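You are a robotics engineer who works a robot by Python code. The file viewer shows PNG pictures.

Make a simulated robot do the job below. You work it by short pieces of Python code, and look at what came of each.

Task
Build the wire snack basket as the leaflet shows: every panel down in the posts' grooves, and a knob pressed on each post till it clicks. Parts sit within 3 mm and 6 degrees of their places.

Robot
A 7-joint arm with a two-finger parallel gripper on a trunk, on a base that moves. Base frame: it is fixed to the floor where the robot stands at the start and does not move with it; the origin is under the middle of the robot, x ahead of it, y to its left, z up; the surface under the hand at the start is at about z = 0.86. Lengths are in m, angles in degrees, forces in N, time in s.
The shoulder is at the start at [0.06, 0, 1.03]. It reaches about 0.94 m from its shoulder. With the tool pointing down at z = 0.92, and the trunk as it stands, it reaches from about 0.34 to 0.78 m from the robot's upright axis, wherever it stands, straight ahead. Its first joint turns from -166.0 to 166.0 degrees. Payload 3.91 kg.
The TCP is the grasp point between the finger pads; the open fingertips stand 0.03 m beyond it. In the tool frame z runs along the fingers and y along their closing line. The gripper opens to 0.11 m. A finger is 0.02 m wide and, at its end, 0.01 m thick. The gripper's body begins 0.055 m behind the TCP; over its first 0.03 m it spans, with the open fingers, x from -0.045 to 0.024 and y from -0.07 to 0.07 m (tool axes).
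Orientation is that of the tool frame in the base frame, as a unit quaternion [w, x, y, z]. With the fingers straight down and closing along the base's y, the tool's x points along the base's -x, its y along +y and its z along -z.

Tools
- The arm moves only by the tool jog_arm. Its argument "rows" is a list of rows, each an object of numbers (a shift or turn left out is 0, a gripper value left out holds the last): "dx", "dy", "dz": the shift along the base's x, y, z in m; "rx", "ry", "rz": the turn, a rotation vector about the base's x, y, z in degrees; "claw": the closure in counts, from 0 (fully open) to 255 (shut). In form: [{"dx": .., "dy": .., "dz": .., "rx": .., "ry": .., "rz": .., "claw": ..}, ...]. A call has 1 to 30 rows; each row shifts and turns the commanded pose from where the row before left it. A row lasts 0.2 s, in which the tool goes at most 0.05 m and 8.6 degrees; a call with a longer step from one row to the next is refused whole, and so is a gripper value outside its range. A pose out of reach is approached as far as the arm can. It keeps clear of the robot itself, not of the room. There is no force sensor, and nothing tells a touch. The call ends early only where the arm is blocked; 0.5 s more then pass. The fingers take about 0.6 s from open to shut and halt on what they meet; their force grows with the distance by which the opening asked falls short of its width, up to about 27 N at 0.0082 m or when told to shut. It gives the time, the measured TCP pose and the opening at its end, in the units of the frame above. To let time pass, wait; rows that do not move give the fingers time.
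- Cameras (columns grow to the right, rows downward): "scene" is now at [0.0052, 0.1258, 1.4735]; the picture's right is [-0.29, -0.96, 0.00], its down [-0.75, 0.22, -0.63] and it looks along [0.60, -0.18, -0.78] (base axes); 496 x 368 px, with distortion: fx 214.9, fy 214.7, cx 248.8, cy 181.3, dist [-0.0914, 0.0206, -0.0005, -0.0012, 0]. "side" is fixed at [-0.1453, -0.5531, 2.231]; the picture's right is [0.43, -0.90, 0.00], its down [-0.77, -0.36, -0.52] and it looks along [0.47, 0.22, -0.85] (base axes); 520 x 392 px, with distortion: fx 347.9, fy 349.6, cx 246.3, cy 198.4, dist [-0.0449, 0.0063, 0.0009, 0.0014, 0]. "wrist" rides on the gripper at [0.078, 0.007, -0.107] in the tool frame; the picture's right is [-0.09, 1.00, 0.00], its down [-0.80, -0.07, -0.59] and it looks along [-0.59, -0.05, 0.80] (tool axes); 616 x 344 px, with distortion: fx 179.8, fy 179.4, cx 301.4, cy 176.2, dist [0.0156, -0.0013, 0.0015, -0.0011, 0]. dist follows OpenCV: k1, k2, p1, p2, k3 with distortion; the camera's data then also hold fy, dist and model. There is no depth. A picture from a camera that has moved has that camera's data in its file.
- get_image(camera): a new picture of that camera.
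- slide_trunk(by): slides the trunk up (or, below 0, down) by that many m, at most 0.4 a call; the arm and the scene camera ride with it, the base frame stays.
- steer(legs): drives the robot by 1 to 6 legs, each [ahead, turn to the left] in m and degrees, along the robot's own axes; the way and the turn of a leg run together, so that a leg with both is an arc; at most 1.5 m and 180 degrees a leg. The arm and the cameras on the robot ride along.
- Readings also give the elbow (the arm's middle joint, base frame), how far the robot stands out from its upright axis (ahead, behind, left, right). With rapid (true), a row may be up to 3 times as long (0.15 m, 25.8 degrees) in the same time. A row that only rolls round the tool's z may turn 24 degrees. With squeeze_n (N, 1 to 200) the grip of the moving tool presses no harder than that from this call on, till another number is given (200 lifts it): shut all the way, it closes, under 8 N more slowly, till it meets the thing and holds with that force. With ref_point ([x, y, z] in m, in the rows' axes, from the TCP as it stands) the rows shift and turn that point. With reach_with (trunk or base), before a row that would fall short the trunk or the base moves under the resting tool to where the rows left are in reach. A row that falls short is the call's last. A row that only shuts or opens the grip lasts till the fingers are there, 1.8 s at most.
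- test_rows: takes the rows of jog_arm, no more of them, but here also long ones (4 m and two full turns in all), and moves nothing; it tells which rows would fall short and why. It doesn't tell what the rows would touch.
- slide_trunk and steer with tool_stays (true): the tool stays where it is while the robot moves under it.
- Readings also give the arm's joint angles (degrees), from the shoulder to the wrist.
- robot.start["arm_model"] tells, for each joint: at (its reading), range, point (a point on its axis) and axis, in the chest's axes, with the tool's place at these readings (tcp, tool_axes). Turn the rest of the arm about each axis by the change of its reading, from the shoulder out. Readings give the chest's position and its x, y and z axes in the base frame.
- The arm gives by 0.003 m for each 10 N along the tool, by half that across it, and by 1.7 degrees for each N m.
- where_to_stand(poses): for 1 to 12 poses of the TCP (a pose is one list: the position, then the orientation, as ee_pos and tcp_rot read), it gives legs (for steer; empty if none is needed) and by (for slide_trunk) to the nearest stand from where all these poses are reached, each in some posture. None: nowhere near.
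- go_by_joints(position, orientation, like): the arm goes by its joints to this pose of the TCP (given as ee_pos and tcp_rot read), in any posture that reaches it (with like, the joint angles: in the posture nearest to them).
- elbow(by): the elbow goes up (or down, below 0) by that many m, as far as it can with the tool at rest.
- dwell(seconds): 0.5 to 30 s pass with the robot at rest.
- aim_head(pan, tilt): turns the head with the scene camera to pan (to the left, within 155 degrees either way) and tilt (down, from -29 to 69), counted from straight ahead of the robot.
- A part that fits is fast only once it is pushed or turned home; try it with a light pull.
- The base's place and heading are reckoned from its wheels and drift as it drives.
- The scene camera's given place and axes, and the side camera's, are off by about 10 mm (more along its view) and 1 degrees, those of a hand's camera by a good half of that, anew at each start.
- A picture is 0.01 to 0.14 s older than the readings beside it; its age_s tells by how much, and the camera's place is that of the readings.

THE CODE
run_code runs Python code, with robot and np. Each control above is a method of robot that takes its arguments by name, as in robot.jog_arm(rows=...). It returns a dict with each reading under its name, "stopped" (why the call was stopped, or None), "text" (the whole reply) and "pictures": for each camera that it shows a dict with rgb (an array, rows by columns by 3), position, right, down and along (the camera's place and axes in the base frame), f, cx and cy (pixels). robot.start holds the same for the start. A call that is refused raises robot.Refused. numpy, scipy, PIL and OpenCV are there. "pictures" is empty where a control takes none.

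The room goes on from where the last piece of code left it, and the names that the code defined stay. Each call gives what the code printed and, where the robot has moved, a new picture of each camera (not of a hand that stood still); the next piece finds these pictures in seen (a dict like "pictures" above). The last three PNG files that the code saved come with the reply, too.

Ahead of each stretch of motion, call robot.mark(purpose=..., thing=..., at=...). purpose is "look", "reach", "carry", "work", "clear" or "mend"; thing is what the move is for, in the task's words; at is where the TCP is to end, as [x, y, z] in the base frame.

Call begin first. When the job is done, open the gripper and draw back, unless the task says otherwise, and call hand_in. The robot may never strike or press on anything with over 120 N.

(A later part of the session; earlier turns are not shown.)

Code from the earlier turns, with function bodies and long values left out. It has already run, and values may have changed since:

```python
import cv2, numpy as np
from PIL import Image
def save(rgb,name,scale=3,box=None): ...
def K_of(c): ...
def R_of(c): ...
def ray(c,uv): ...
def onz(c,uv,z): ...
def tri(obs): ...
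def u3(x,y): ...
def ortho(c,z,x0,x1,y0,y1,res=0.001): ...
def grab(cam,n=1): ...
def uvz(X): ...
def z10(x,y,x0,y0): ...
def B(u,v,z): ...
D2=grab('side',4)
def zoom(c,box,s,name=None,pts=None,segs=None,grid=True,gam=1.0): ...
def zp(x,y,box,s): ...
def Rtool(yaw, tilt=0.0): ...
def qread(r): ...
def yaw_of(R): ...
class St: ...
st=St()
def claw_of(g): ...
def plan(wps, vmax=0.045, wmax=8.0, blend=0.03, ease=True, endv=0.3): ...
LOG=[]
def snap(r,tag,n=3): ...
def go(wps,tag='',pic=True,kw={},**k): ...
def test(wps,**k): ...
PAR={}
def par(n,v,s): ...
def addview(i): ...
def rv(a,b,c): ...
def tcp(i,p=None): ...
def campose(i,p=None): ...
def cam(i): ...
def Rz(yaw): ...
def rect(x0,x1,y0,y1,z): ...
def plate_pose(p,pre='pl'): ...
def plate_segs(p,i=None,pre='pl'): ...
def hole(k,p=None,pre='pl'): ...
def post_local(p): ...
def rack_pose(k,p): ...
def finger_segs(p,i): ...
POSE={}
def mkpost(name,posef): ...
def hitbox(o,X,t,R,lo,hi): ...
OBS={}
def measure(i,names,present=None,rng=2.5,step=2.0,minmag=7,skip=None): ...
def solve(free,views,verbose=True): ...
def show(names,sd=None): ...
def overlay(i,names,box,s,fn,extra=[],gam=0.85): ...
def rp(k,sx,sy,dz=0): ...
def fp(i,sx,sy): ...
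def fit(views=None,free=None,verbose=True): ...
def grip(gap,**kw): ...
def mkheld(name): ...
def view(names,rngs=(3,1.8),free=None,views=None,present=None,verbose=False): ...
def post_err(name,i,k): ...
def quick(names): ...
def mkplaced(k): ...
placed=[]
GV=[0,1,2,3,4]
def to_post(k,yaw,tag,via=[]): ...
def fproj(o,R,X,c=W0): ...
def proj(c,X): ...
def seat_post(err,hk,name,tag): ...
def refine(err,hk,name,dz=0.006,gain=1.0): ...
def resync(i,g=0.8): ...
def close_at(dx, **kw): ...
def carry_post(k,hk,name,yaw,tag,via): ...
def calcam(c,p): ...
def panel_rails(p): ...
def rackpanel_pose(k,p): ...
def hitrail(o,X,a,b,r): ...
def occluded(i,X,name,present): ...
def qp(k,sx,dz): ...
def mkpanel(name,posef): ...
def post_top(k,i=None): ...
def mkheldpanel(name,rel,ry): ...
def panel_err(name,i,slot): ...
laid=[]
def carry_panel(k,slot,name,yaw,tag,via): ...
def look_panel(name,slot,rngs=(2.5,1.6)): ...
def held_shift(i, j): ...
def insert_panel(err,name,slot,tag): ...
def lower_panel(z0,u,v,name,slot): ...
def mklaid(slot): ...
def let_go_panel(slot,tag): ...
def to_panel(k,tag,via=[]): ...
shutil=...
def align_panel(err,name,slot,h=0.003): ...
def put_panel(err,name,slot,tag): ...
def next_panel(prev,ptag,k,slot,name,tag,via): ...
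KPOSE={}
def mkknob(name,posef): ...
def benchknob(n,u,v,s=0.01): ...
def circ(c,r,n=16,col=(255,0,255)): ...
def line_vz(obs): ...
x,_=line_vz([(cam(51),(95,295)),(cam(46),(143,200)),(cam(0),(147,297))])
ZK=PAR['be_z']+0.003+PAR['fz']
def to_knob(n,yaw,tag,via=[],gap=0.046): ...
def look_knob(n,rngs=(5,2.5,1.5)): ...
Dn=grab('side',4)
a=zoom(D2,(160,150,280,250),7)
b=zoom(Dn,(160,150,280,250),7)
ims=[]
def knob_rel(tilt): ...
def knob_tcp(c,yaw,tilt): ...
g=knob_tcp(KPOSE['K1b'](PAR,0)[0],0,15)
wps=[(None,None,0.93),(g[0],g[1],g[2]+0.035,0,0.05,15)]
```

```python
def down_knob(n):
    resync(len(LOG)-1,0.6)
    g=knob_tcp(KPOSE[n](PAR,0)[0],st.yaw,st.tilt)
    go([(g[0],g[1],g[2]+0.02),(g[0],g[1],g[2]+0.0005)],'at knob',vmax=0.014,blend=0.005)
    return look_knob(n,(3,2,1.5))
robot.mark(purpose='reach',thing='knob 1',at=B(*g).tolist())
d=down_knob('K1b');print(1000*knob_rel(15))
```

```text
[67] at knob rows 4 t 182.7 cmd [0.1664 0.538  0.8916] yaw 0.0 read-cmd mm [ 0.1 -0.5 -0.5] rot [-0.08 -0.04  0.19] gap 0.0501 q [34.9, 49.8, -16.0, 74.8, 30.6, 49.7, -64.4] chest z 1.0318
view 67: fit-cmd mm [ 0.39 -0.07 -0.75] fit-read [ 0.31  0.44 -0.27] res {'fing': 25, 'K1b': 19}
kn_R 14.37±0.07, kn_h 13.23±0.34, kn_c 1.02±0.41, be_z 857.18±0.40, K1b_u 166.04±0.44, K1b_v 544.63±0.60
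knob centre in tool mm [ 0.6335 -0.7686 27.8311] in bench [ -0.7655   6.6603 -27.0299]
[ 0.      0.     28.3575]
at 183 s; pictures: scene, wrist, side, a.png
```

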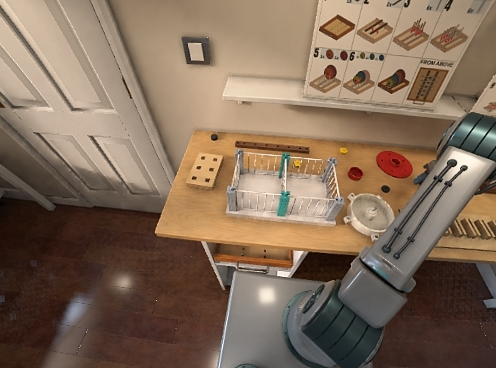

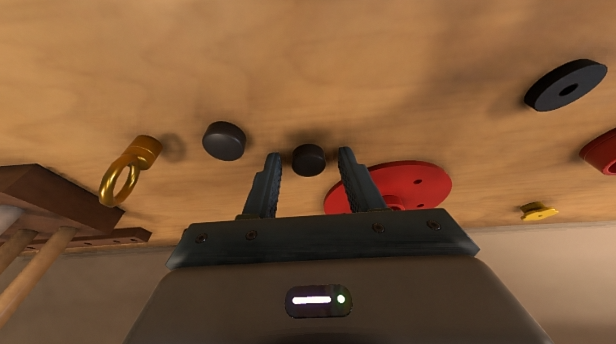

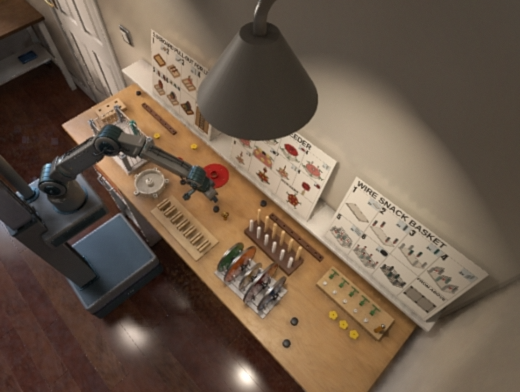

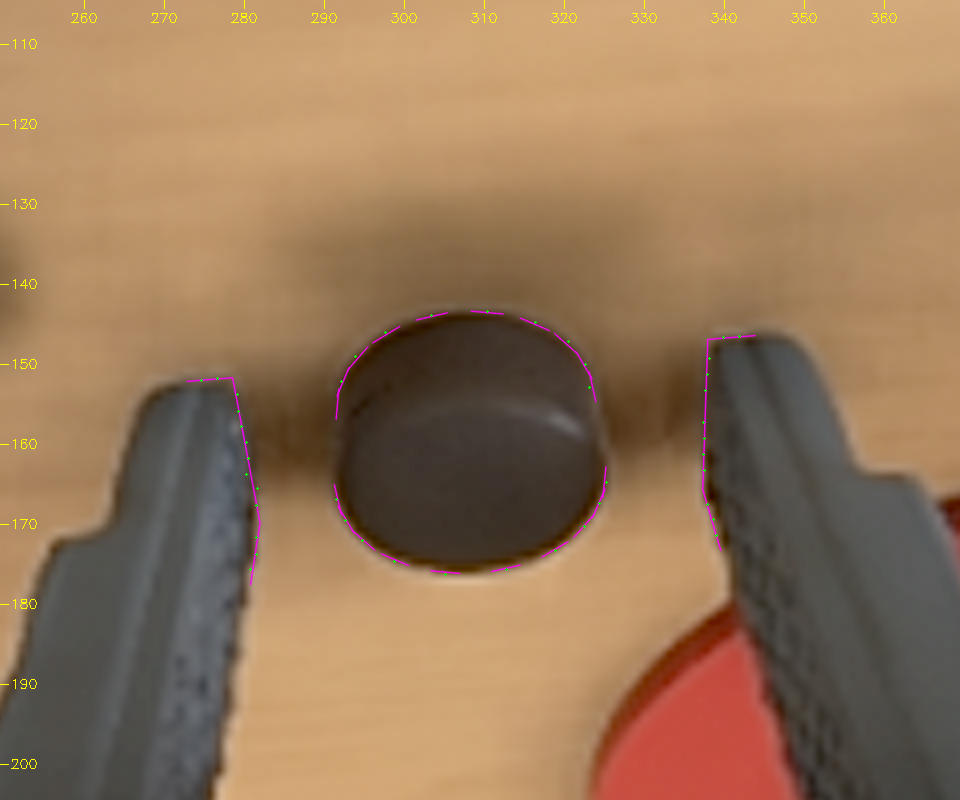

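```python
def mkheldknob(name,rel,ax):
    for n,v,s in(('x',rel[0],0.0006),('y',0,0.0003),('z',rel[2],0.0005),('rx',0,0.3),('ry',0,1.0)): par(name+'_'+n,v,s)
    def posef(p,i):
        t,R=tcp(i,p); return t+R@np.array([p[name+'_x'],p[name+'_y'],p[name+'_z']]),R@rv(p[name+'_rx'],p[name+'_ry'],0)@ax
    mkknob(name,posef)
capped=[]
_occ1=occluded
def occluded(i,X,name,present):
    m=_occ1(i,X,name,present);o,_=campose(i)
    for k in present:
        if k in KPOSE and k!=name:
            t,a=KPOSE[k](PAR,i);w=PAR['kn_R']+0.001;m|=hitbox(o,X,t,Rz(0),(-w,-w,-.008),(w,w,.008))
    if name in KPOSE:   # fingers hide only what is really behind them
        t,R=tcp(i);g=LOG[i]['gap']/2;m=np.zeros(len(X),bool)
        for s in(-1,1):
            y=sorted([s*(g-0.0016),s*(g+0.02)]);m|=hitbox(o,X,t,R,(-.012,y[0],-.06),(.012,y[1],.0315))
        m|=hitbox(o,X,t,R,(-.045,-.075,-.11),(.026,.075,-.05))
    return m
def knob_err(name,i,k):
    t,a=KPOSE[name](PAR,i);b=t-a*PAR['kn_h']/2;d=uvz(b-post_top(k,i))[0]
    print(f'{name} underside - post top mm {np.round(d*1000,2)} lean(u,v) deg {np.round(np.degrees(uvz(a)[0][:2]),2)}');return d
def look_held(name,k,rngs=(3,2,1.5),keep=True):
    i=len(LOG)-1
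    if keep:
        GV.append(i); i,sd=view(['plate',name]+placed,present=[name]+placed+laid+capped,views=GV,rngs=rngs); show([n for n in PAR if n.startswith(name)],sd)
    else: i,sd=view(['plate',name]+placed,present=[name]+placed+laid+capped,views=[i],free=[],rngs=rngs)
    overlay(i,['plate',name,'P'+k],(255,95,365,195),8,'a.png',extra=circ(post_top(k,i)+[0,0,.008],0.003),gam=0.7)
    return knob_err(name,i,k)
def carry_knob(n,k,name,yaw,tag,via,h=0.016):
    i0=len(LOG)-1;t,R=tcp(i0);c=KPOSE[n](PAR,i0)[0];rel=(c-t)@R;ax=R.T@np.array([0,0,1.])
    g=uvz(post_top(k,i0)+[0,0,h+PAR['kn_h']/2]-Rtool(yaw,st.tilt).apply([rel[0],0,rel[2]]))[0]
    wps=via+[(g[0],g[1],g[2]+0.035,yaw),(g[0],g[1],g[2])]
    rows,T=plan(wps+[(None,None,g[2]-0.02)],blend=0.03); tx=robot.test_rows(rows=rows[:30])['text']
    if 'every row' not in tx: print(tx); return
    resync(i0,0.6); close_at(R[:,1]*rel[1] if abs(rel[1])>0.0012 else [0,0,0])
    if not 0.025<st.r['finger_gap']<0.031: print('bad grip'); return
    robot.mark(purpose='carry',thing=tag,at=B(g[0],g[1],g[2]-h).tolist())
    mkheldknob(name,rel,ax)
    go(wps,'over '+k,blend=0.03,endv=0.25)
    return look_held(name,k,(4,2.5,1.5))
d=carry_knob('K1b','FL','n1',0,'knob 1',[(None,None,0.95),(0.42,0.45,1.075)])
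```

```text
grip 0.0287 None
[68] over FL rows 20 t 187.9 cmd [0.8593 0.3401 1.0315] yaw 0.0 read-cmd mm [ 0.8 -0.8  1. ] rot [-0.08 -0.04  0.19] gap 0.0287 q [-18.7, 0.3, 28.9, 126.5, -15.9, 43.8, 56.7] chest z 1.03
view 68: fit-cmd mm [ 0.44 -2.01  0.33] fit-read [-0.37 -1.25 -0.7 ] res {'plate': 109, 'n1': 12, 'PFL': 46, 'PFR': 85, 'PBR': 44, 'PBL': 12, 'PBM': 29, 'PFM': 73}
n1_x 0.54±0.32, n1_y 0.00±0.20, n1_z 27.62±0.43, n1_rx 0.00±0.30, n1_ry -0.31±0.91
n1 underside - post top mm [ 0.43 -1.96 16.52] lean(u,v) deg [ 0.06 -0.25]
at 188 s; pictures: scene, wrist, side, a.png
```

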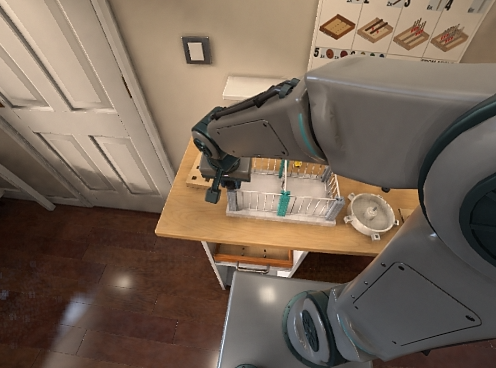

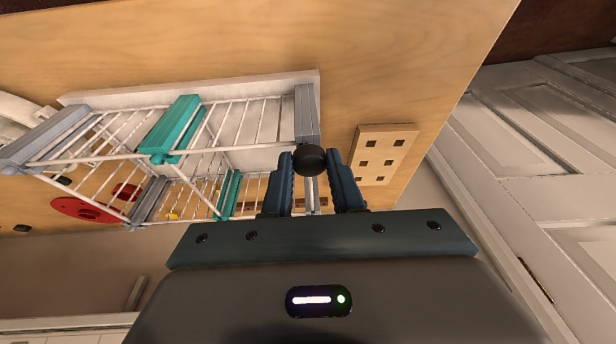

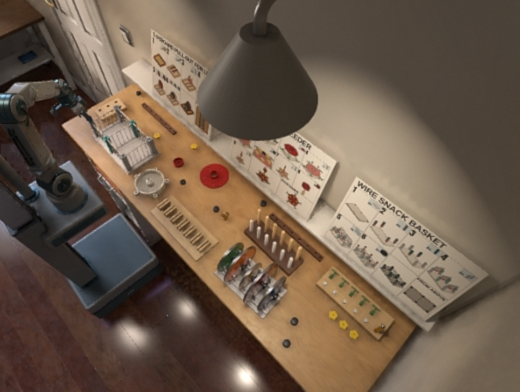

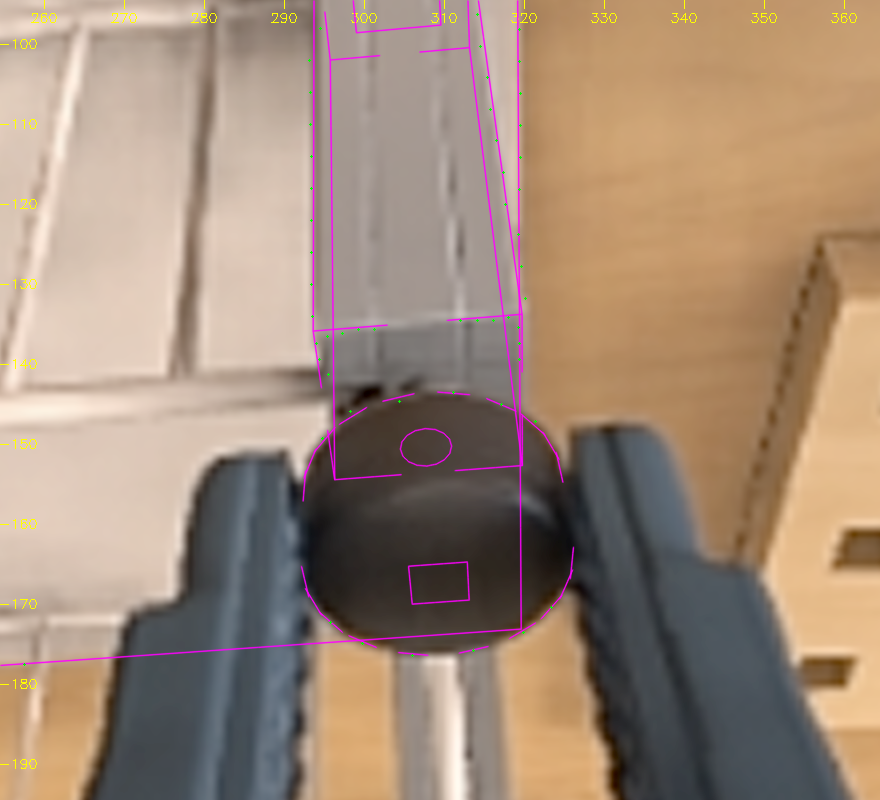

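```python
def align_knob(d,name,k,h=0.0105):
    i=len(LOG)-1; te=uvz(tcp(i)[0])[0]-LOG[i]['cmd'][:3]
    d=d-0.35*te; resync(i,0.65)
    go([(st.p[0]-d[0],st.p[1]-d[1],st.p[2]-d[2]+h)],'align',vmax=0.004)
    return look_held(name,k,(2,1.5))
d=align_knob(d,'n1','FL')
```

```text
[69] align rows 3 t 188.9 cmd [0.8594 0.3401 1.0258] yaw 0.0 read-cmd mm [-1.6  0.5  1.6] rot [ 0.04 -0.03 -0.04] gap 0.0287 q [-18.7, 0.9, 28.8, 126.9, -16.6, 42.9, 57.3] chest z 1.0299
view 69: fit-cmd mm [-0.5  -0.03  0.57] fit-read [ 1.11 -0.57 -1.05] res {'plate': 106, 'n1': 12, 'PFL': 44, 'PFR': 82, 'PBR': 45, 'PBL': 14, 'PBM': 30, 'PFM': 79}
n1_x 0.57±0.29, n1_y -0.00±0.16, n1_z 27.55±0.42, n1_rx 0.01±0.30, n1_ry -0.40±0.84
n1 underside - post top mm [-0.44 -0.1  11.06] lean(u,v) deg [ 0.05 -0.33]
at 189 s; pictures: scene, wrist, side, a.png
```

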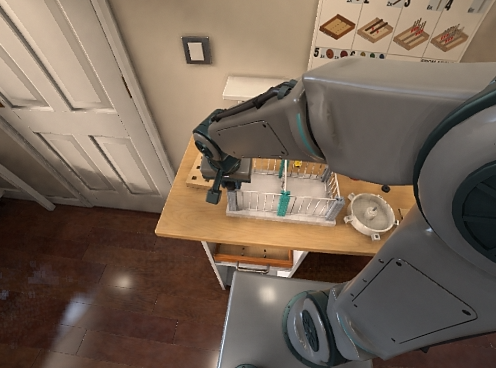

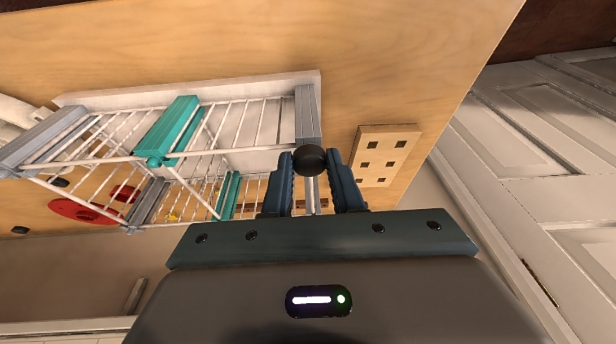

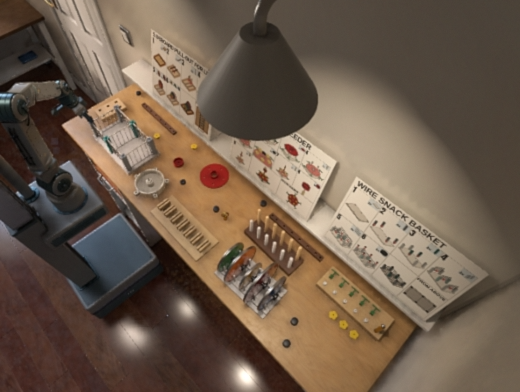

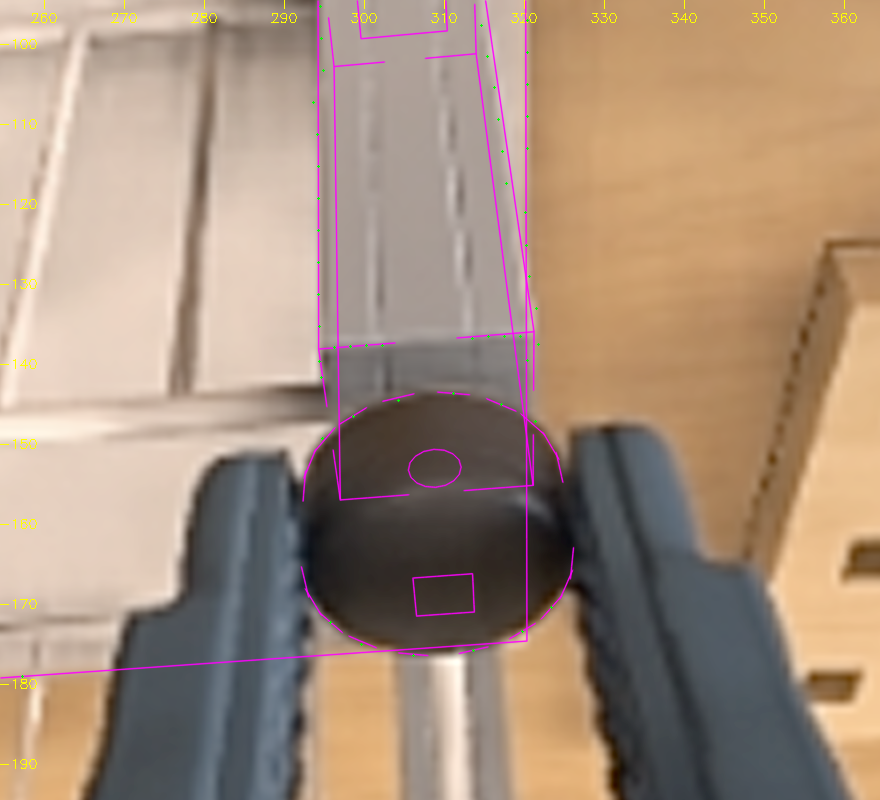

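```python
resync(69,0.6)
zs=st.p[2]-d[2]; uk,vk=st.p[0]-d[0],st.p[1]-d[1]
robot.mark(purpose='work',thing='knob 1: press on the post',at=B(uk,vk,zs).tolist())
for h in (0.004,0.0,-0.003,-0.006):
    go([(uk,vk,zs+h)],f'cmd {h}',vmax=0.004)
    d=look_held('n1','FL',(2,1.5),keep=False)
    if d[2]>0.006: break
```

```text
[70] cmd 0.004 rows 3 t 189.8 cmd [0.8595 0.3402 1.0191] yaw 0.0 read-cmd mm [0.4 0.4 0.3] rot [ 0.03 -0.04  0.07] gap 0.0287 q [-18.9, 1.7, 28.9, 127.5, -17.6, 41.8, 58.5] chest z 1.0299
view 70: fit-cmd mm [ 0.15 -0.45  0.25] fit-read [-0.21 -0.84 -0.09] res {'plate': 111, 'n1': 12, 'PFL': 36, 'PFR': 77, 'PBR': 45, 'PBL': 14, 'PBM': 26, 'PFM': 80}
n1 underside - post top mm [ 0.33 -0.45  4.02] lean(u,v) deg [ 0.09 -0.3 ]
[71] cmd 0.0 rows 2 t 190.4 cmd [0.8595 0.3402 1.0151] yaw 0.0 read-cmd mm [-1.4  0.5  1. ] rot [-0.08 -0.02  0.08] gap 0.0287 q [-19.0, 2.0, 28.9, 127.8, -18.1, 41.3, 59.0] chest z 1.03
view 71: fit-cmd mm [ 0.14 -0.28  1.46] fit-read [ 1.55 -0.82  0.41] res {'plate': 108, 'n1': 12, 'PFL': 34, 'PFR': 73, 'PBR': 45, 'PBL': 12, 'PBM': 27, 'PFM': 80}
n1 underside - post top mm [ 0.37 -0.22  1.24] lean(u,v) deg [ 0.02 -0.41]
[72] cmd -0.003 rows 1 t 190.8 cmd [0.8595 0.3402 1.0121] yaw 0.0 read-cmd mm [-1.2  0.5  3.9] rot [-0.17  0.13 -0.02] gap 0.0287 q [-19.0, 2.1, 28.9, 127.8, -18.4, 41.2, 59.4] chest z 1.0302
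view 72: fit-cmd mm [ 0.26 -0.34  4.19] fit-read [ 1.47 -0.81  0.24] res {'plate': 108, 'n1': 12, 'PFL': 34, 'PFR': 72, 'PBR': 44, 'PBL': 12, 'PBM': 27, 'PFM': 81}
n1 underside - post top mm [ 0.48 -0.2   0.99] lean(u,v) deg [ 0.01 -0.55]
[73] cmd -0.006 rows 1 t 191.3 cmd [0.8595 0.3402 1.0091] yaw 0.0 read-cmd mm [-0.2  0.3  6.1] rot [-0.29  0.15 -0.03] gap 0.0287 q [-19.2, 2.2, 29.0, 127.9, -18.8, 41.0, 59.9] chest z 1.0302
view 73: fit-cmd mm [ 0.42 -0.55  6.39] fit-read [ 0.63 -0.84  0.25] res {'plate': 111, 'n1': 12, 'PFL': 34, 'PFR': 71, 'PBR': 45, 'PBL': 12, 'PBM': 27, 'PFM': 81}
n1 underside - post top mm [ 0.66 -0.34  0.2 ] lean(u,v) deg [-0.04 -0.66]
at 191 s; pictures: scene, wrist, side, a.png
```

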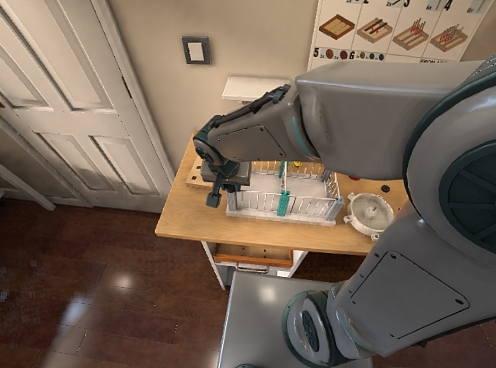

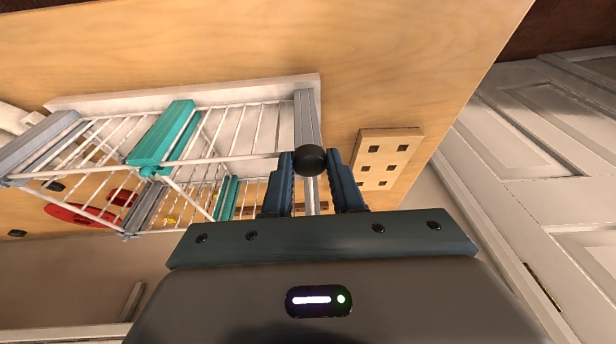

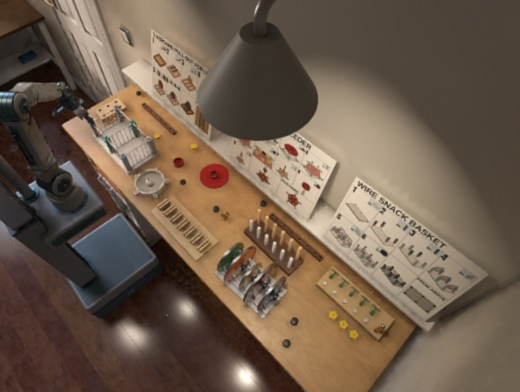

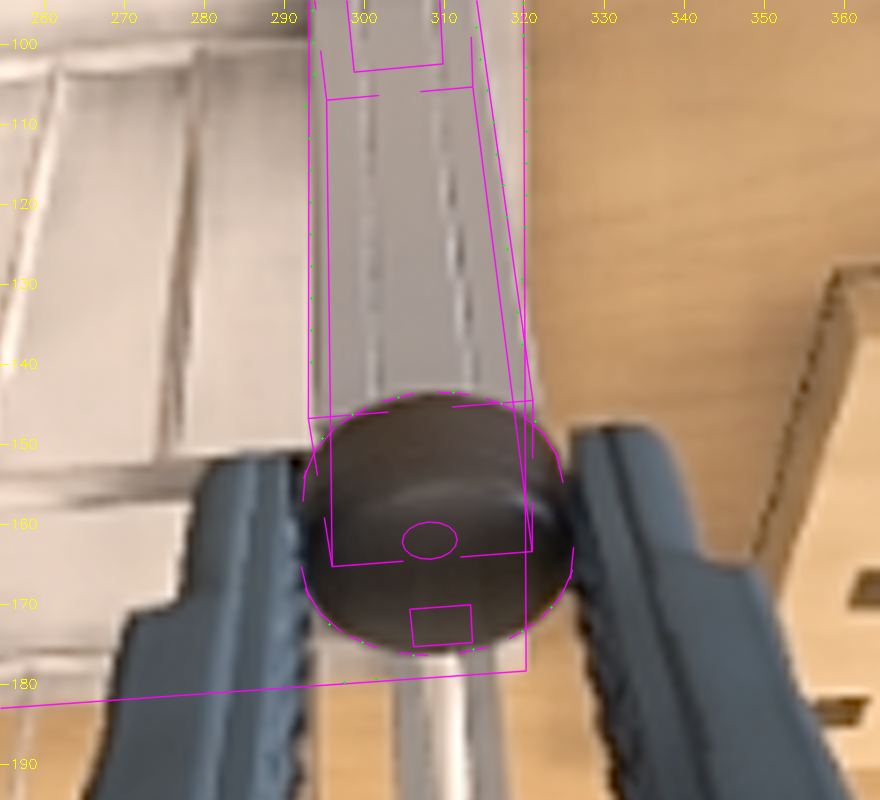

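```python
go([(uk,vk,zs-0.009)],'press',vmax=0.004);d=look_held('n1','FL',(2,1.5),keep=False);ip=len(LOG)-1
robot.mark(purpose='work',thing='knob 1: light pull',at=B(uk,vk,zs+0.004).tolist())
go([(uk,vk,zs+0.004)],'pull',vmax=0.006);iq=len(LOG)-1
view(['plate']+[n for n in placed if n!='PFL'],present=placed+laid+['n1'],views=[iq],free=[]);knob_err('n1',iq,'FL')
def pair(i,j,box=(270,70,350,185),s=9,fn='a.png'):
    Image.fromarray(np.hstack([zoom(cam(k),box,s,gam=0.7) for k in(i,j)])).save(fn)
pair(ip,iq)
```

```text
[74] press rows 1 t 191.8 cmd [0.8595 0.3402 1.0061] yaw 0.0 read-cmd mm [-0.1 -0.2  7.9] rot [-0.5   0.3  -0.01] gap 0.0286 q [-19.2, 2.2, 28.9, 128.2, -19.0, 40.5, 60.2] chest z 1.0302
view 74: fit-cmd mm [ 0.06 -0.74  8.09] fit-read [ 0.13 -0.56  0.14] res {'plate': 113, 'n1': 12, 'PFL': 34, 'PFR': 71, 'PBR': 44, 'PBL': 14, 'PBM': 27, 'PFM': 82}
n1 underside - post top mm [ 0.39 -0.42 -1.08] lean(u,v) deg [-0.21 -0.85]
[75] pull rows 4 t 192.8 cmd [0.8595 0.3402 1.0191] yaw 0.0 read-cmd mm [ 0.3  0.3 -0.2] rot [0.1  0.29 0.12] gap 0.0283 q [-18.9, 1.7, 28.8, 127.6, -17.5, 41.6, 58.4] chest z 1.0302
view 75: fit-cmd mm [ 1.36  0.86 -1.26] fit-read [ 1.03  0.56 -1.1 ] res {'plate': 110, 'PFR': 75, 'PBR': 46, 'PBL': 12, 'PBM': 26, 'PFM': 81}
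n1 underside - post top mm [1.56 0.81 2.51] lean(u,v) deg [ 0.03 -0.22]
at 193 s; pictures: scene, wrist, side, a.png
```

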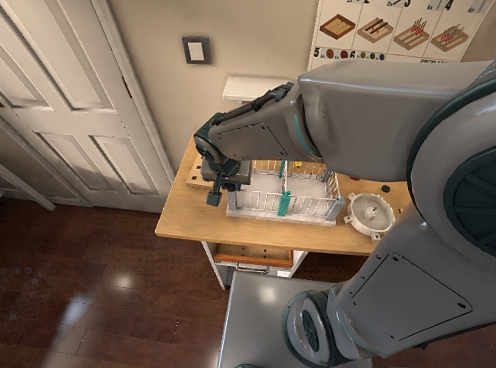

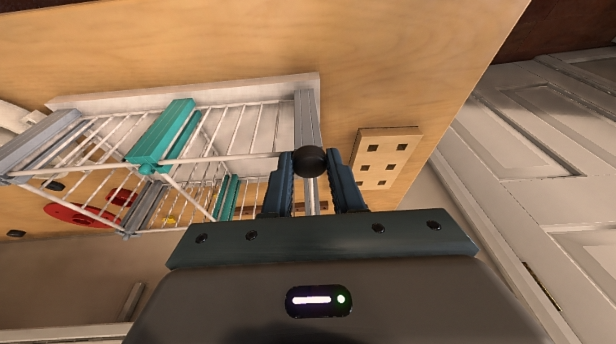

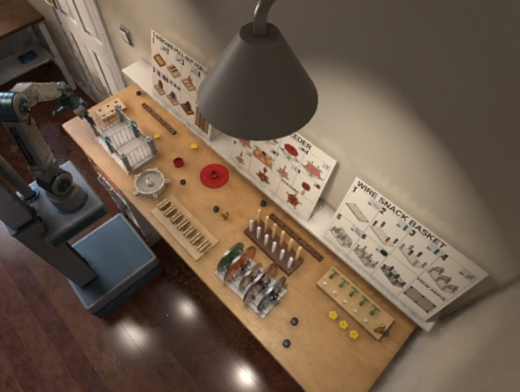

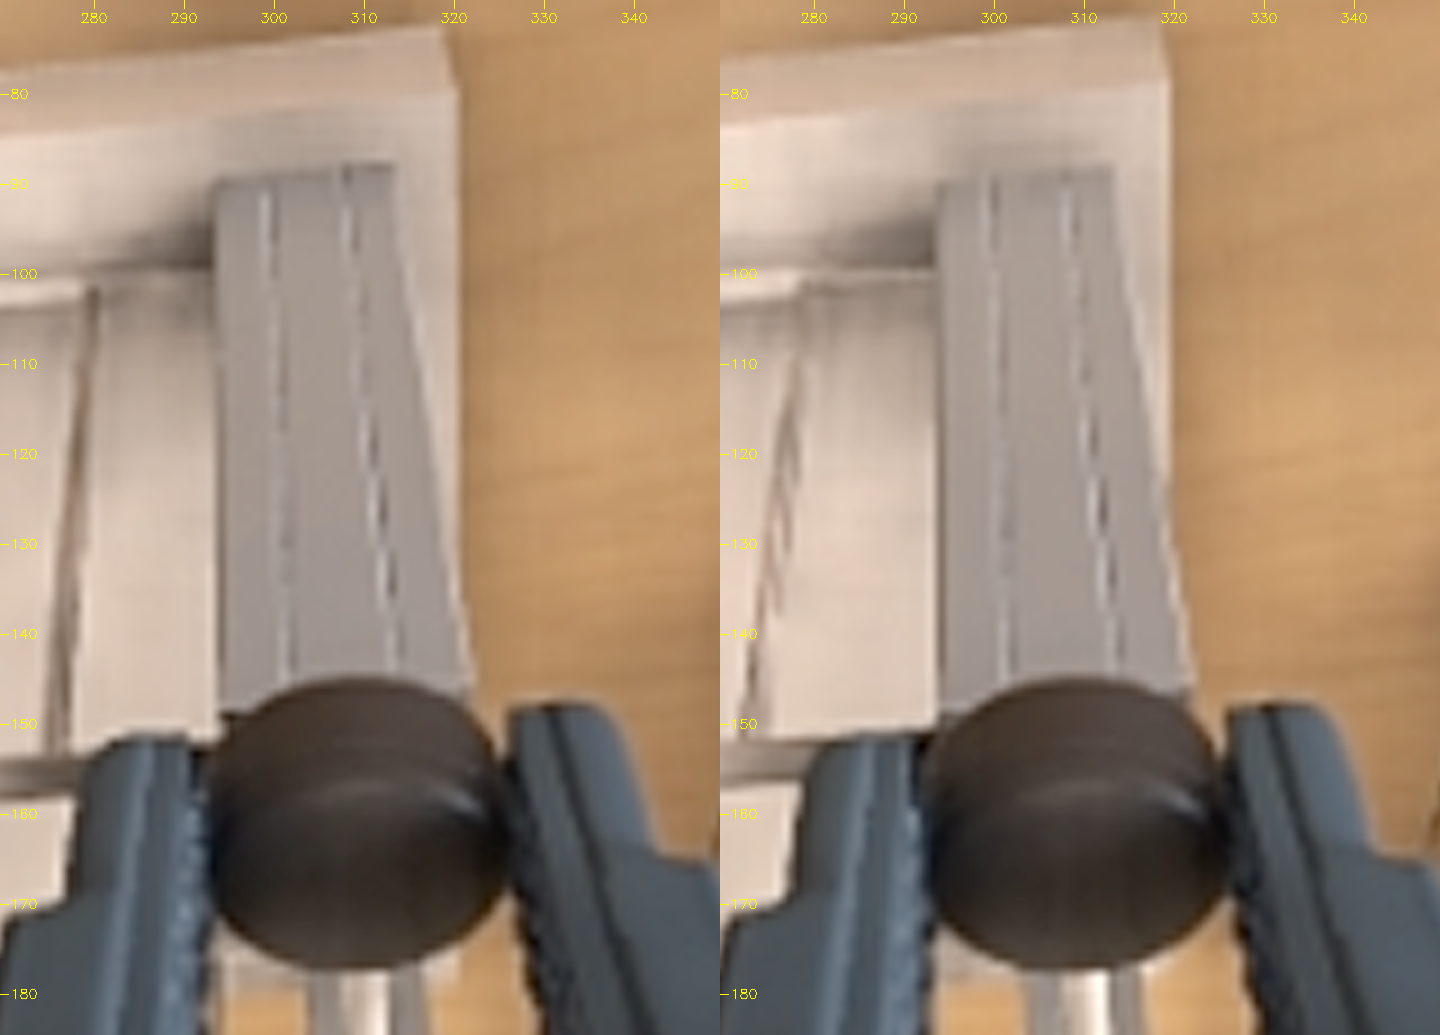

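```python
def mkcap(k):
    n='C'+k
    for a,s in(('du',0.0005),('dv',0.0005),('dz',0.002)): par(n+'_'+a,0,s)
    def posef(p,i):
        t,R=POSE['P'+k](p,i); return t+R@np.array([p[n+'_dv'],p[n+'_du'],p[n+'_dz']+p['kn_h']/2]),R[:,2]
    mkknob(n,posef);capped.append(n)
def release_knob(k,tag,z):
    robot.mark(purpose='work',thing=tag+': seat the post again',at=B(st.p[0],st.p[1],z).tolist())
    go([(None,None,z)],'reseat',vmax=0.005,pic=False)
    robot.mark(purpose='clear',thing=tag,at=B(st.p[0],st.p[1],1.07).tolist())
    r=grip(0.048);mkcap(k);snap(r,'released');i=len(LOG)-1
    view(['plate','C'+k]+placed,present=placed+laid+capped,views=[i],free=['C'+k+'_dz'])
    show(['C'+k+'_dz']);overlay(i,['C'+k,'P'+k],(255,75,365,195),7,'b.png',gam=0.7)
def hover_knob(n,yaw,tilt,tag,via,gap=0.048,dv=0,dz=0.035):
    g=knob_tcp(KPOSE[n](PAR,0)[0],yaw,tilt)
    wps=via+[(g[0],g[1]+dv,g[2]+dz,yaw,gap,tilt)]
    rows,T=plan(wps+[(g[0],g[1],g[2])],blend=0.03); tx=robot.test_rows(rows=rows[:30])['text']
    if 'every row' not in tx: print(tx); return
    robot.mark(purpose='reach',thing=tag,at=B(*g).tolist())
    go(wps,'hover '+tag,blend=0.03,endv=0.25)
    return look_knob(n,(6,3,1.5))
release_knob('FL','knob 1',zs-0.0035)
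d=hover_knob('K2',-25,0,'knob 2',[(None,None,1.075),(0.45,0.43,1.075,-15,None,5)])
```

```text
[76] reseat rows 3 t 193.9 cmd [0.8595 0.3402 1.0116] yaw 0.0 read-cmd mm [-0.6  1.3  3.9] rot [-0.17  0.13 -0.02] gap 0.0283 q [-19.1, 2.2, 28.9, 128.0, -18.5, 40.8, 59.6] chest z 1.0304
grip 0.0476 None t 194.4 read-cmd [-0.4 -0.4  1.2]
view 76: fit-cmd mm [ 0.38 -0.21  0.08] fit-read [ 0.75  0.19 -1.17] res {'plate': 110, 'CFL': 20, 'PFL': 37, 'PFR': 73, 'PBR': 44, 'PBL': 10, 'PBM': 23, 'PFM': 83}
CFL_dz -0.48
[77] hover knob 2 rows 21 t 199.2 cmd [0.1024 0.5172 0.9247] yaw -25.0 read-cmd mm [0.8 1.7 0.6] rot [-0.01  0.23 -0.16] gap 0.0476 q [40.0, 60.3, -15.9, 46.3, 14.4, 75.0, -28.1] chest z 1.0303
view 77: fit-cmd mm [0.19 1.85 0.19] fit-read [-0.65  0.19 -0.37] res {'fing': 26, 'K2': 20}
kn_R 14.41±0.07, kn_h 13.14±0.34, kn_c 0.99±0.39, be_z 857.55±0.38, K2_u 103.15±0.39, K2_v 516.92±0.29
knob centre in tool mm [ 1.9511 -0.613  60.8096] in bench [  0.511   -2.1135 -60.8051]
at 199 s; pictures: scene, wrist, side, b.png, a.png
```

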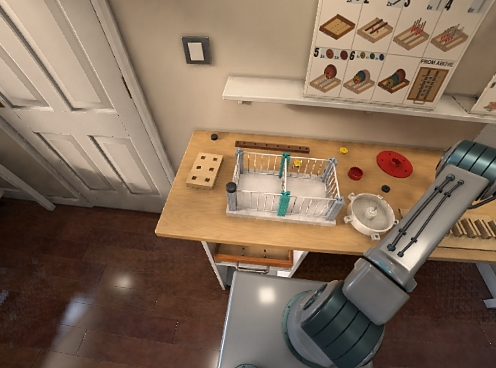

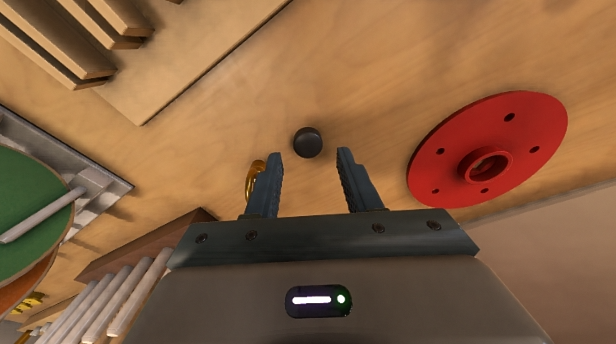

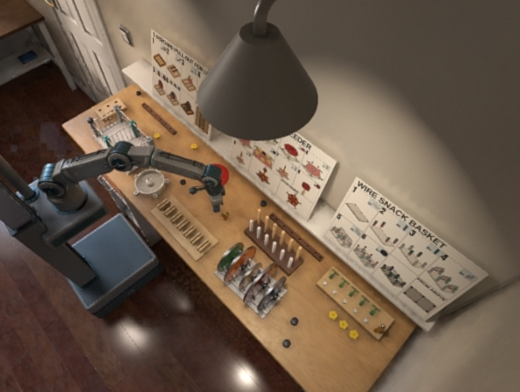

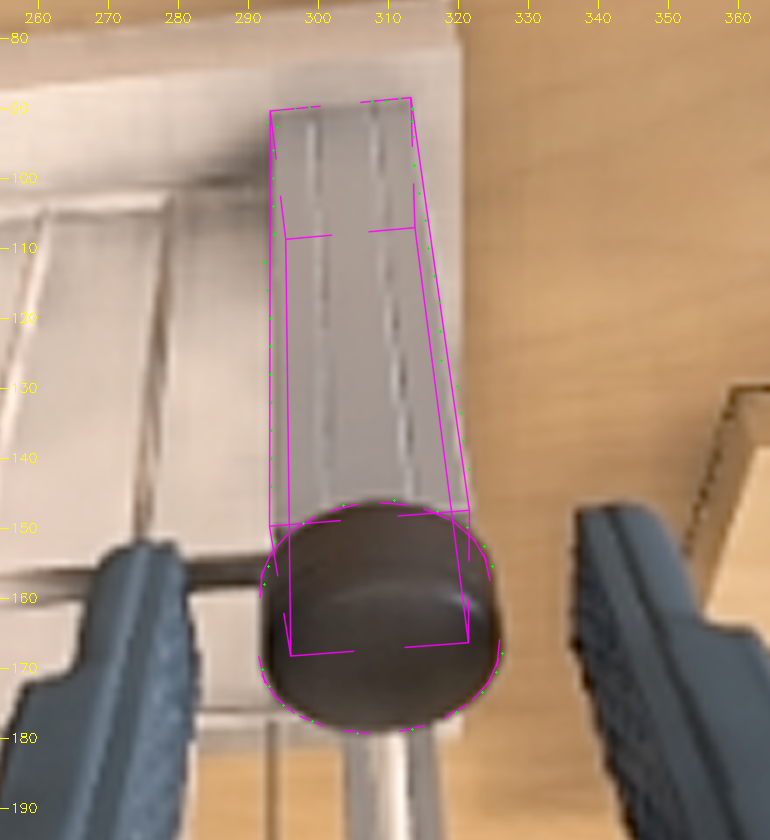

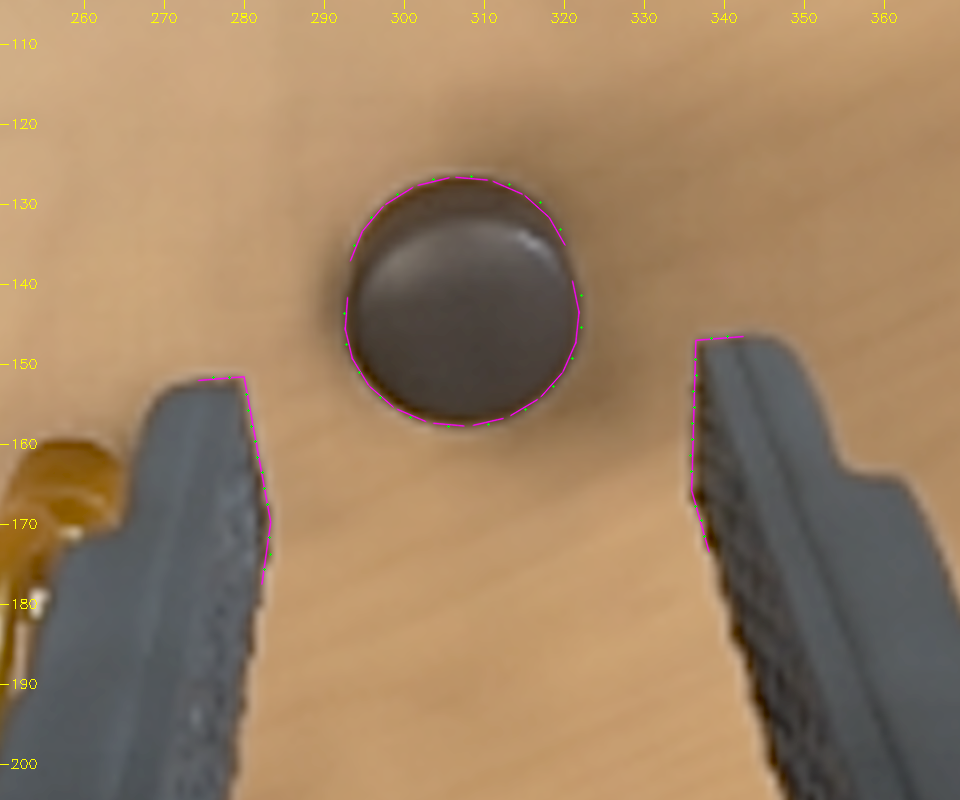

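```python
def pick_and_carry(n,k,name,yaw,tag,via):
    d=down_knob(n);t,R=tcp(len(LOG)-1);rel=d@R-knob_rel(st.tilt)
    if len(OBS.get((len(LOG)-1,n),{'t':[]})['t'])<14 or np.abs(rel).max()>0.003: print('knob not where expected',rel); return
    shutil.copy('a.png','c.png')
    return carry_knob(n,k,name,yaw,tag,via)
d=pick_and_carry('K2','BM','n2',0,'knob 2',[(None,None,0.95),(0.42,0.49,1.075,-12)])
if d is not None and np.abs(d[:2]).max()<0.004: d=align_knob(d,'n2','BM')
```

```text
[78] at knob rows 4 t 200.4 cmd [0.1032 0.5169 0.8905] yaw -25.0 read-cmd mm [-1.  -0.2 -0.5] rot [-0.01  0.23 -0.16] gap 0.0476 q [40.0, 61.9, -15.5, 48.9, 14.5, 70.9, -28.6] chest z 1.0303
view 78: fit-cmd mm [-0.93  1.   -0.45] fit-read [0.07 1.22 0.09] res {'fing': 22, 'K2': 19}
kn_R 14.42±0.07, kn_h 13.07±0.34, kn_c 0.93±0.39, be_z 857.63±0.37, K2_u 103.25±0.35, K2_v 516.65±0.28
knob centre in tool mm [ 1.5247  0.2975 25.9342] in bench [  1.0252  -1.2746 -25.9291]
grip 0.0288 None
[79] over BM rows 18 t 205.7 cmd [0.7088 0.498  1.0304] yaw 0.0 read-cmd mm [-0.2 -0.9  2.3] rot [-0.09  0.13 -0.2 ] gap 0.0288 q [-14.7, 15.8, -1.5, 105.3, 0.5, 59.0, 12.0] chest z 1.0303
view 79: fit-cmd mm [ 0.46 -1.41  1.35] fit-read [ 0.62 -0.54 -0.94] res {'plate': 94, 'n2': 12, 'PBR': 67, 'PBL': 76, 'PBM': 45}
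n2_x 1.39±0.32, n2_y 0.04±0.20, n2_z 25.76±0.42, n2_rx 0.00±0.30, n2_ry -0.03±0.98
n2 underside - post top mm [ 0.52 -1.26 17.57] lean(u,v) deg [ 0.2  -0.18]
[80] align rows 3 t 206.6 cmd [0.7087 0.4979 1.0247] yaw 0.0 read-cmd mm [ 0.5 -0.1 -0.4] rot [-0.09  0.13 -0.2 ] gap 0.0288 q [-14.7, 16.4, -1.4, 105.6, 0.5, 58.1, 12.0] chest z 1.0303
view 80: fit-cmd mm [ 0.55 -0.14  0.55] fit-read [ 0.09 -0.05  0.94] res {'plate': 97, 'n2': 12, 'PBR': 70, 'PBL': 83, 'PBM': 43}
n2_x 1.47±0.30, n2_y 0.08±0.16, n2_z 25.68±0.41, n2_rx 0.00±0.30, n2_ry -0.10±0.97
n2 underside - post top mm [ 0.61 -0.21 11.2 ] lean(u,v) deg [ 0.19 -0.26]
at 207 s; pictures: scene, wrist, side, c.png, a.png
```

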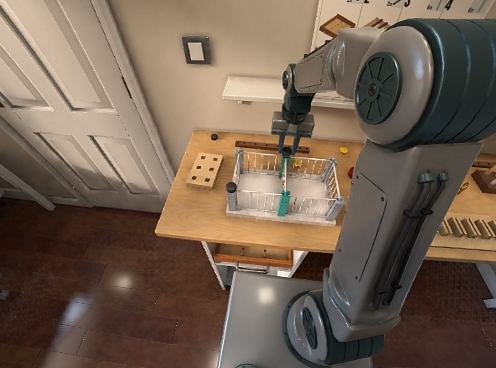

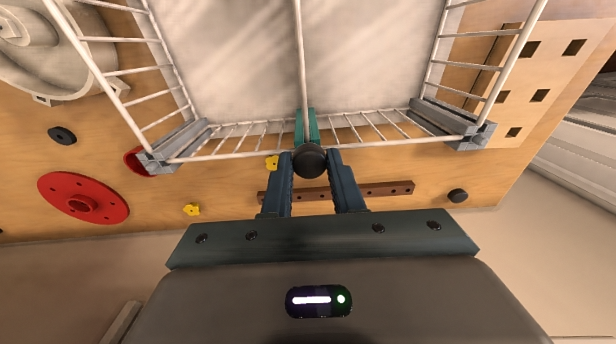

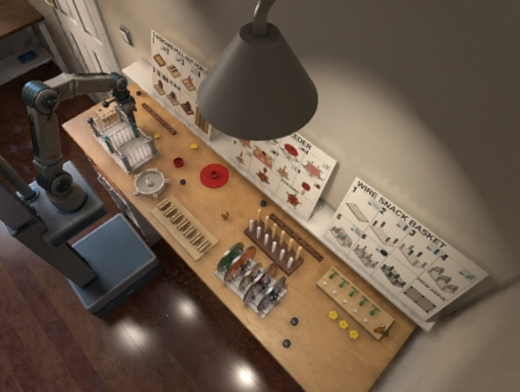

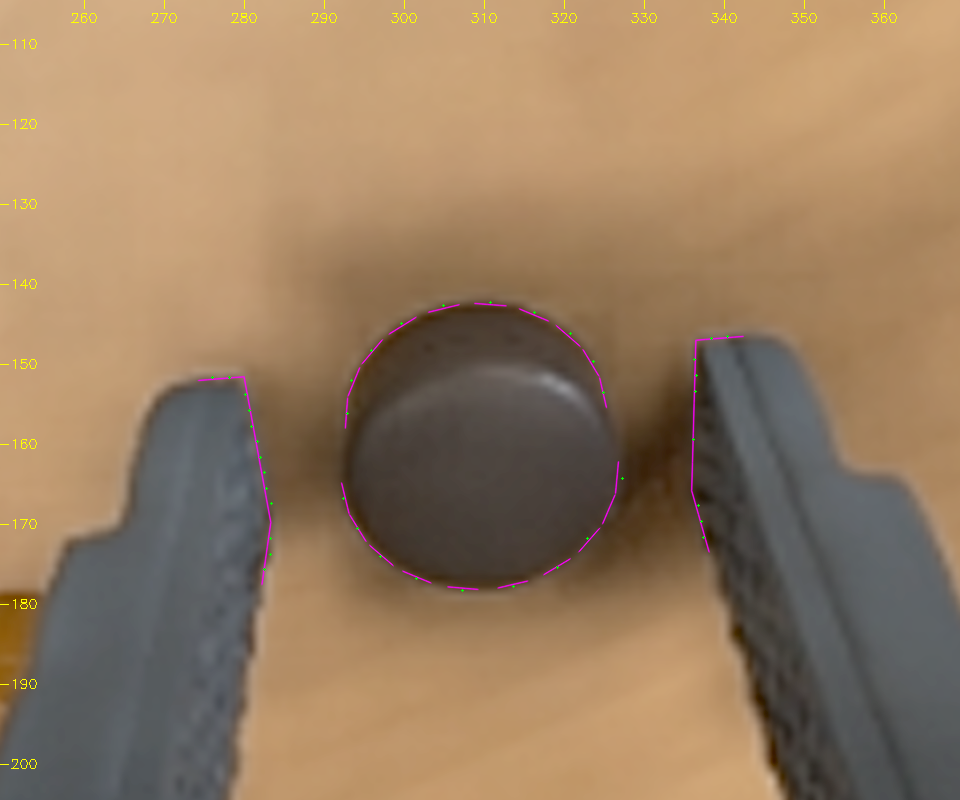

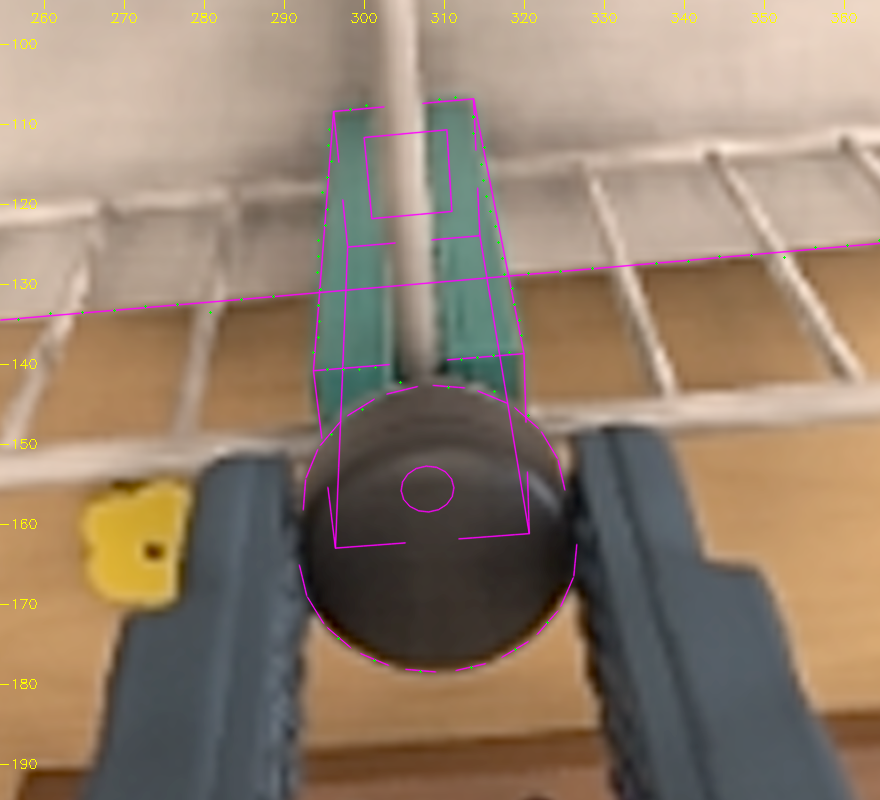

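```python
def press_knob(d,name,k,tag,depth=0.0078):
    resync(len(LOG)-1,0.6)
    zs=st.p[2]-d[2]; uk,vk=st.p[0]-0.85*d[0],st.p[1]-0.85*d[1]
    robot.mark(purpose='work',thing=tag+': press on the post',at=B(uk,vk,zs).tolist())
    r=go([(uk,vk,zs+0.008),(uk,vk,zs+0.002)],'on pin',vmax=0.004,blend=0.001,pic=False)
    if uvz(r['ee_pos'])[0][2]-st.p[2]>0.003:
        snap(r,'on pin');d=look_held(name,k,(2,1.5),keep=False)
        if d[2]>0.0045: print('stalled on the pin'); return None
    go([(uk,vk,zs-depth)],'press',vmax=0.004);d=look_held(name,k,(2,1.5),keep=False);ip=len(LOG)-1
    if d[2]>0.003: print('stalled'); return None
    z1=zs+min(d[2],0.0)
    robot.mark(purpose='work',thing=tag+': light pull',at=B(uk,vk,z1+0.004).tolist())
    go([(uk,vk,z1+0.004)],'pull',vmax=0.006);iq=len(LOG)-1
    view(['plate']+[n for n in placed if n!='P'+k],present=placed+laid+capped+[name],views=[iq],free=[]);knob_err(name,iq,k)
    pair(ip,iq,(270,70,350,185)); return z1
z1=press_knob(d,'n2','BM','knob 2')
```

```text
[81] on pin rows 4 t 207.6 cmd [0.7086 0.498  1.0158] yaw 0.0 read-cmd mm [-0.3 -0.8 -0.4] rot [-0.09  0.13 -0.2 ] gap 0.0288 q [-14.6, 16.9, -1.4, 106.5, 0.5, 56.7, 11.9] chest z 1.0303
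[81] press rows 4 t 208.8 cmd [0.7086 0.498  1.006 ] yaw 0.0 read-cmd mm [-0.5 -0.6  7.5] rot [-0.32  0.18 -0.2 ] gap 0.0293 q [-14.6, 17.1, -1.4, 106.7, 0.5, 55.9, 11.9] chest z 1.0292
view 81: fit-cmd mm [ 0.06 -0.73  8.  ] fit-read [ 0.53 -0.12  0.53] res {'plate': 100, 'n2': 14, 'PBR': 73, 'PBL': 88, 'PBM': 34}
n2 underside - post top mm [-0.04 -0.5  -0.02] lean(u,v) deg [ 0.13 -0.63]
[82] pull rows 4 t 209.9 cmd [0.7086 0.498  1.0178] yaw 0.0 read-cmd mm [-0.5  0.2 -1.6] rot [ 0.    0.   -0.32] gap 0.0292 q [-14.6, 16.9, -1.4, 106.4, 0.5, 56.7, 12.0] chest z 1.0297
view 82: fit-cmd mm [ 0.12  0.49 -1.59] fit-read [0.59 0.25 0.01] res {'plate': 102, 'PBR': 74, 'PBL': 87}
n2 underside - post top mm [0.   0.47 2.16] lean(u,v) deg [ 0.16 -0.17]
at 210 s; pictures: scene, wrist, side, a.png
```

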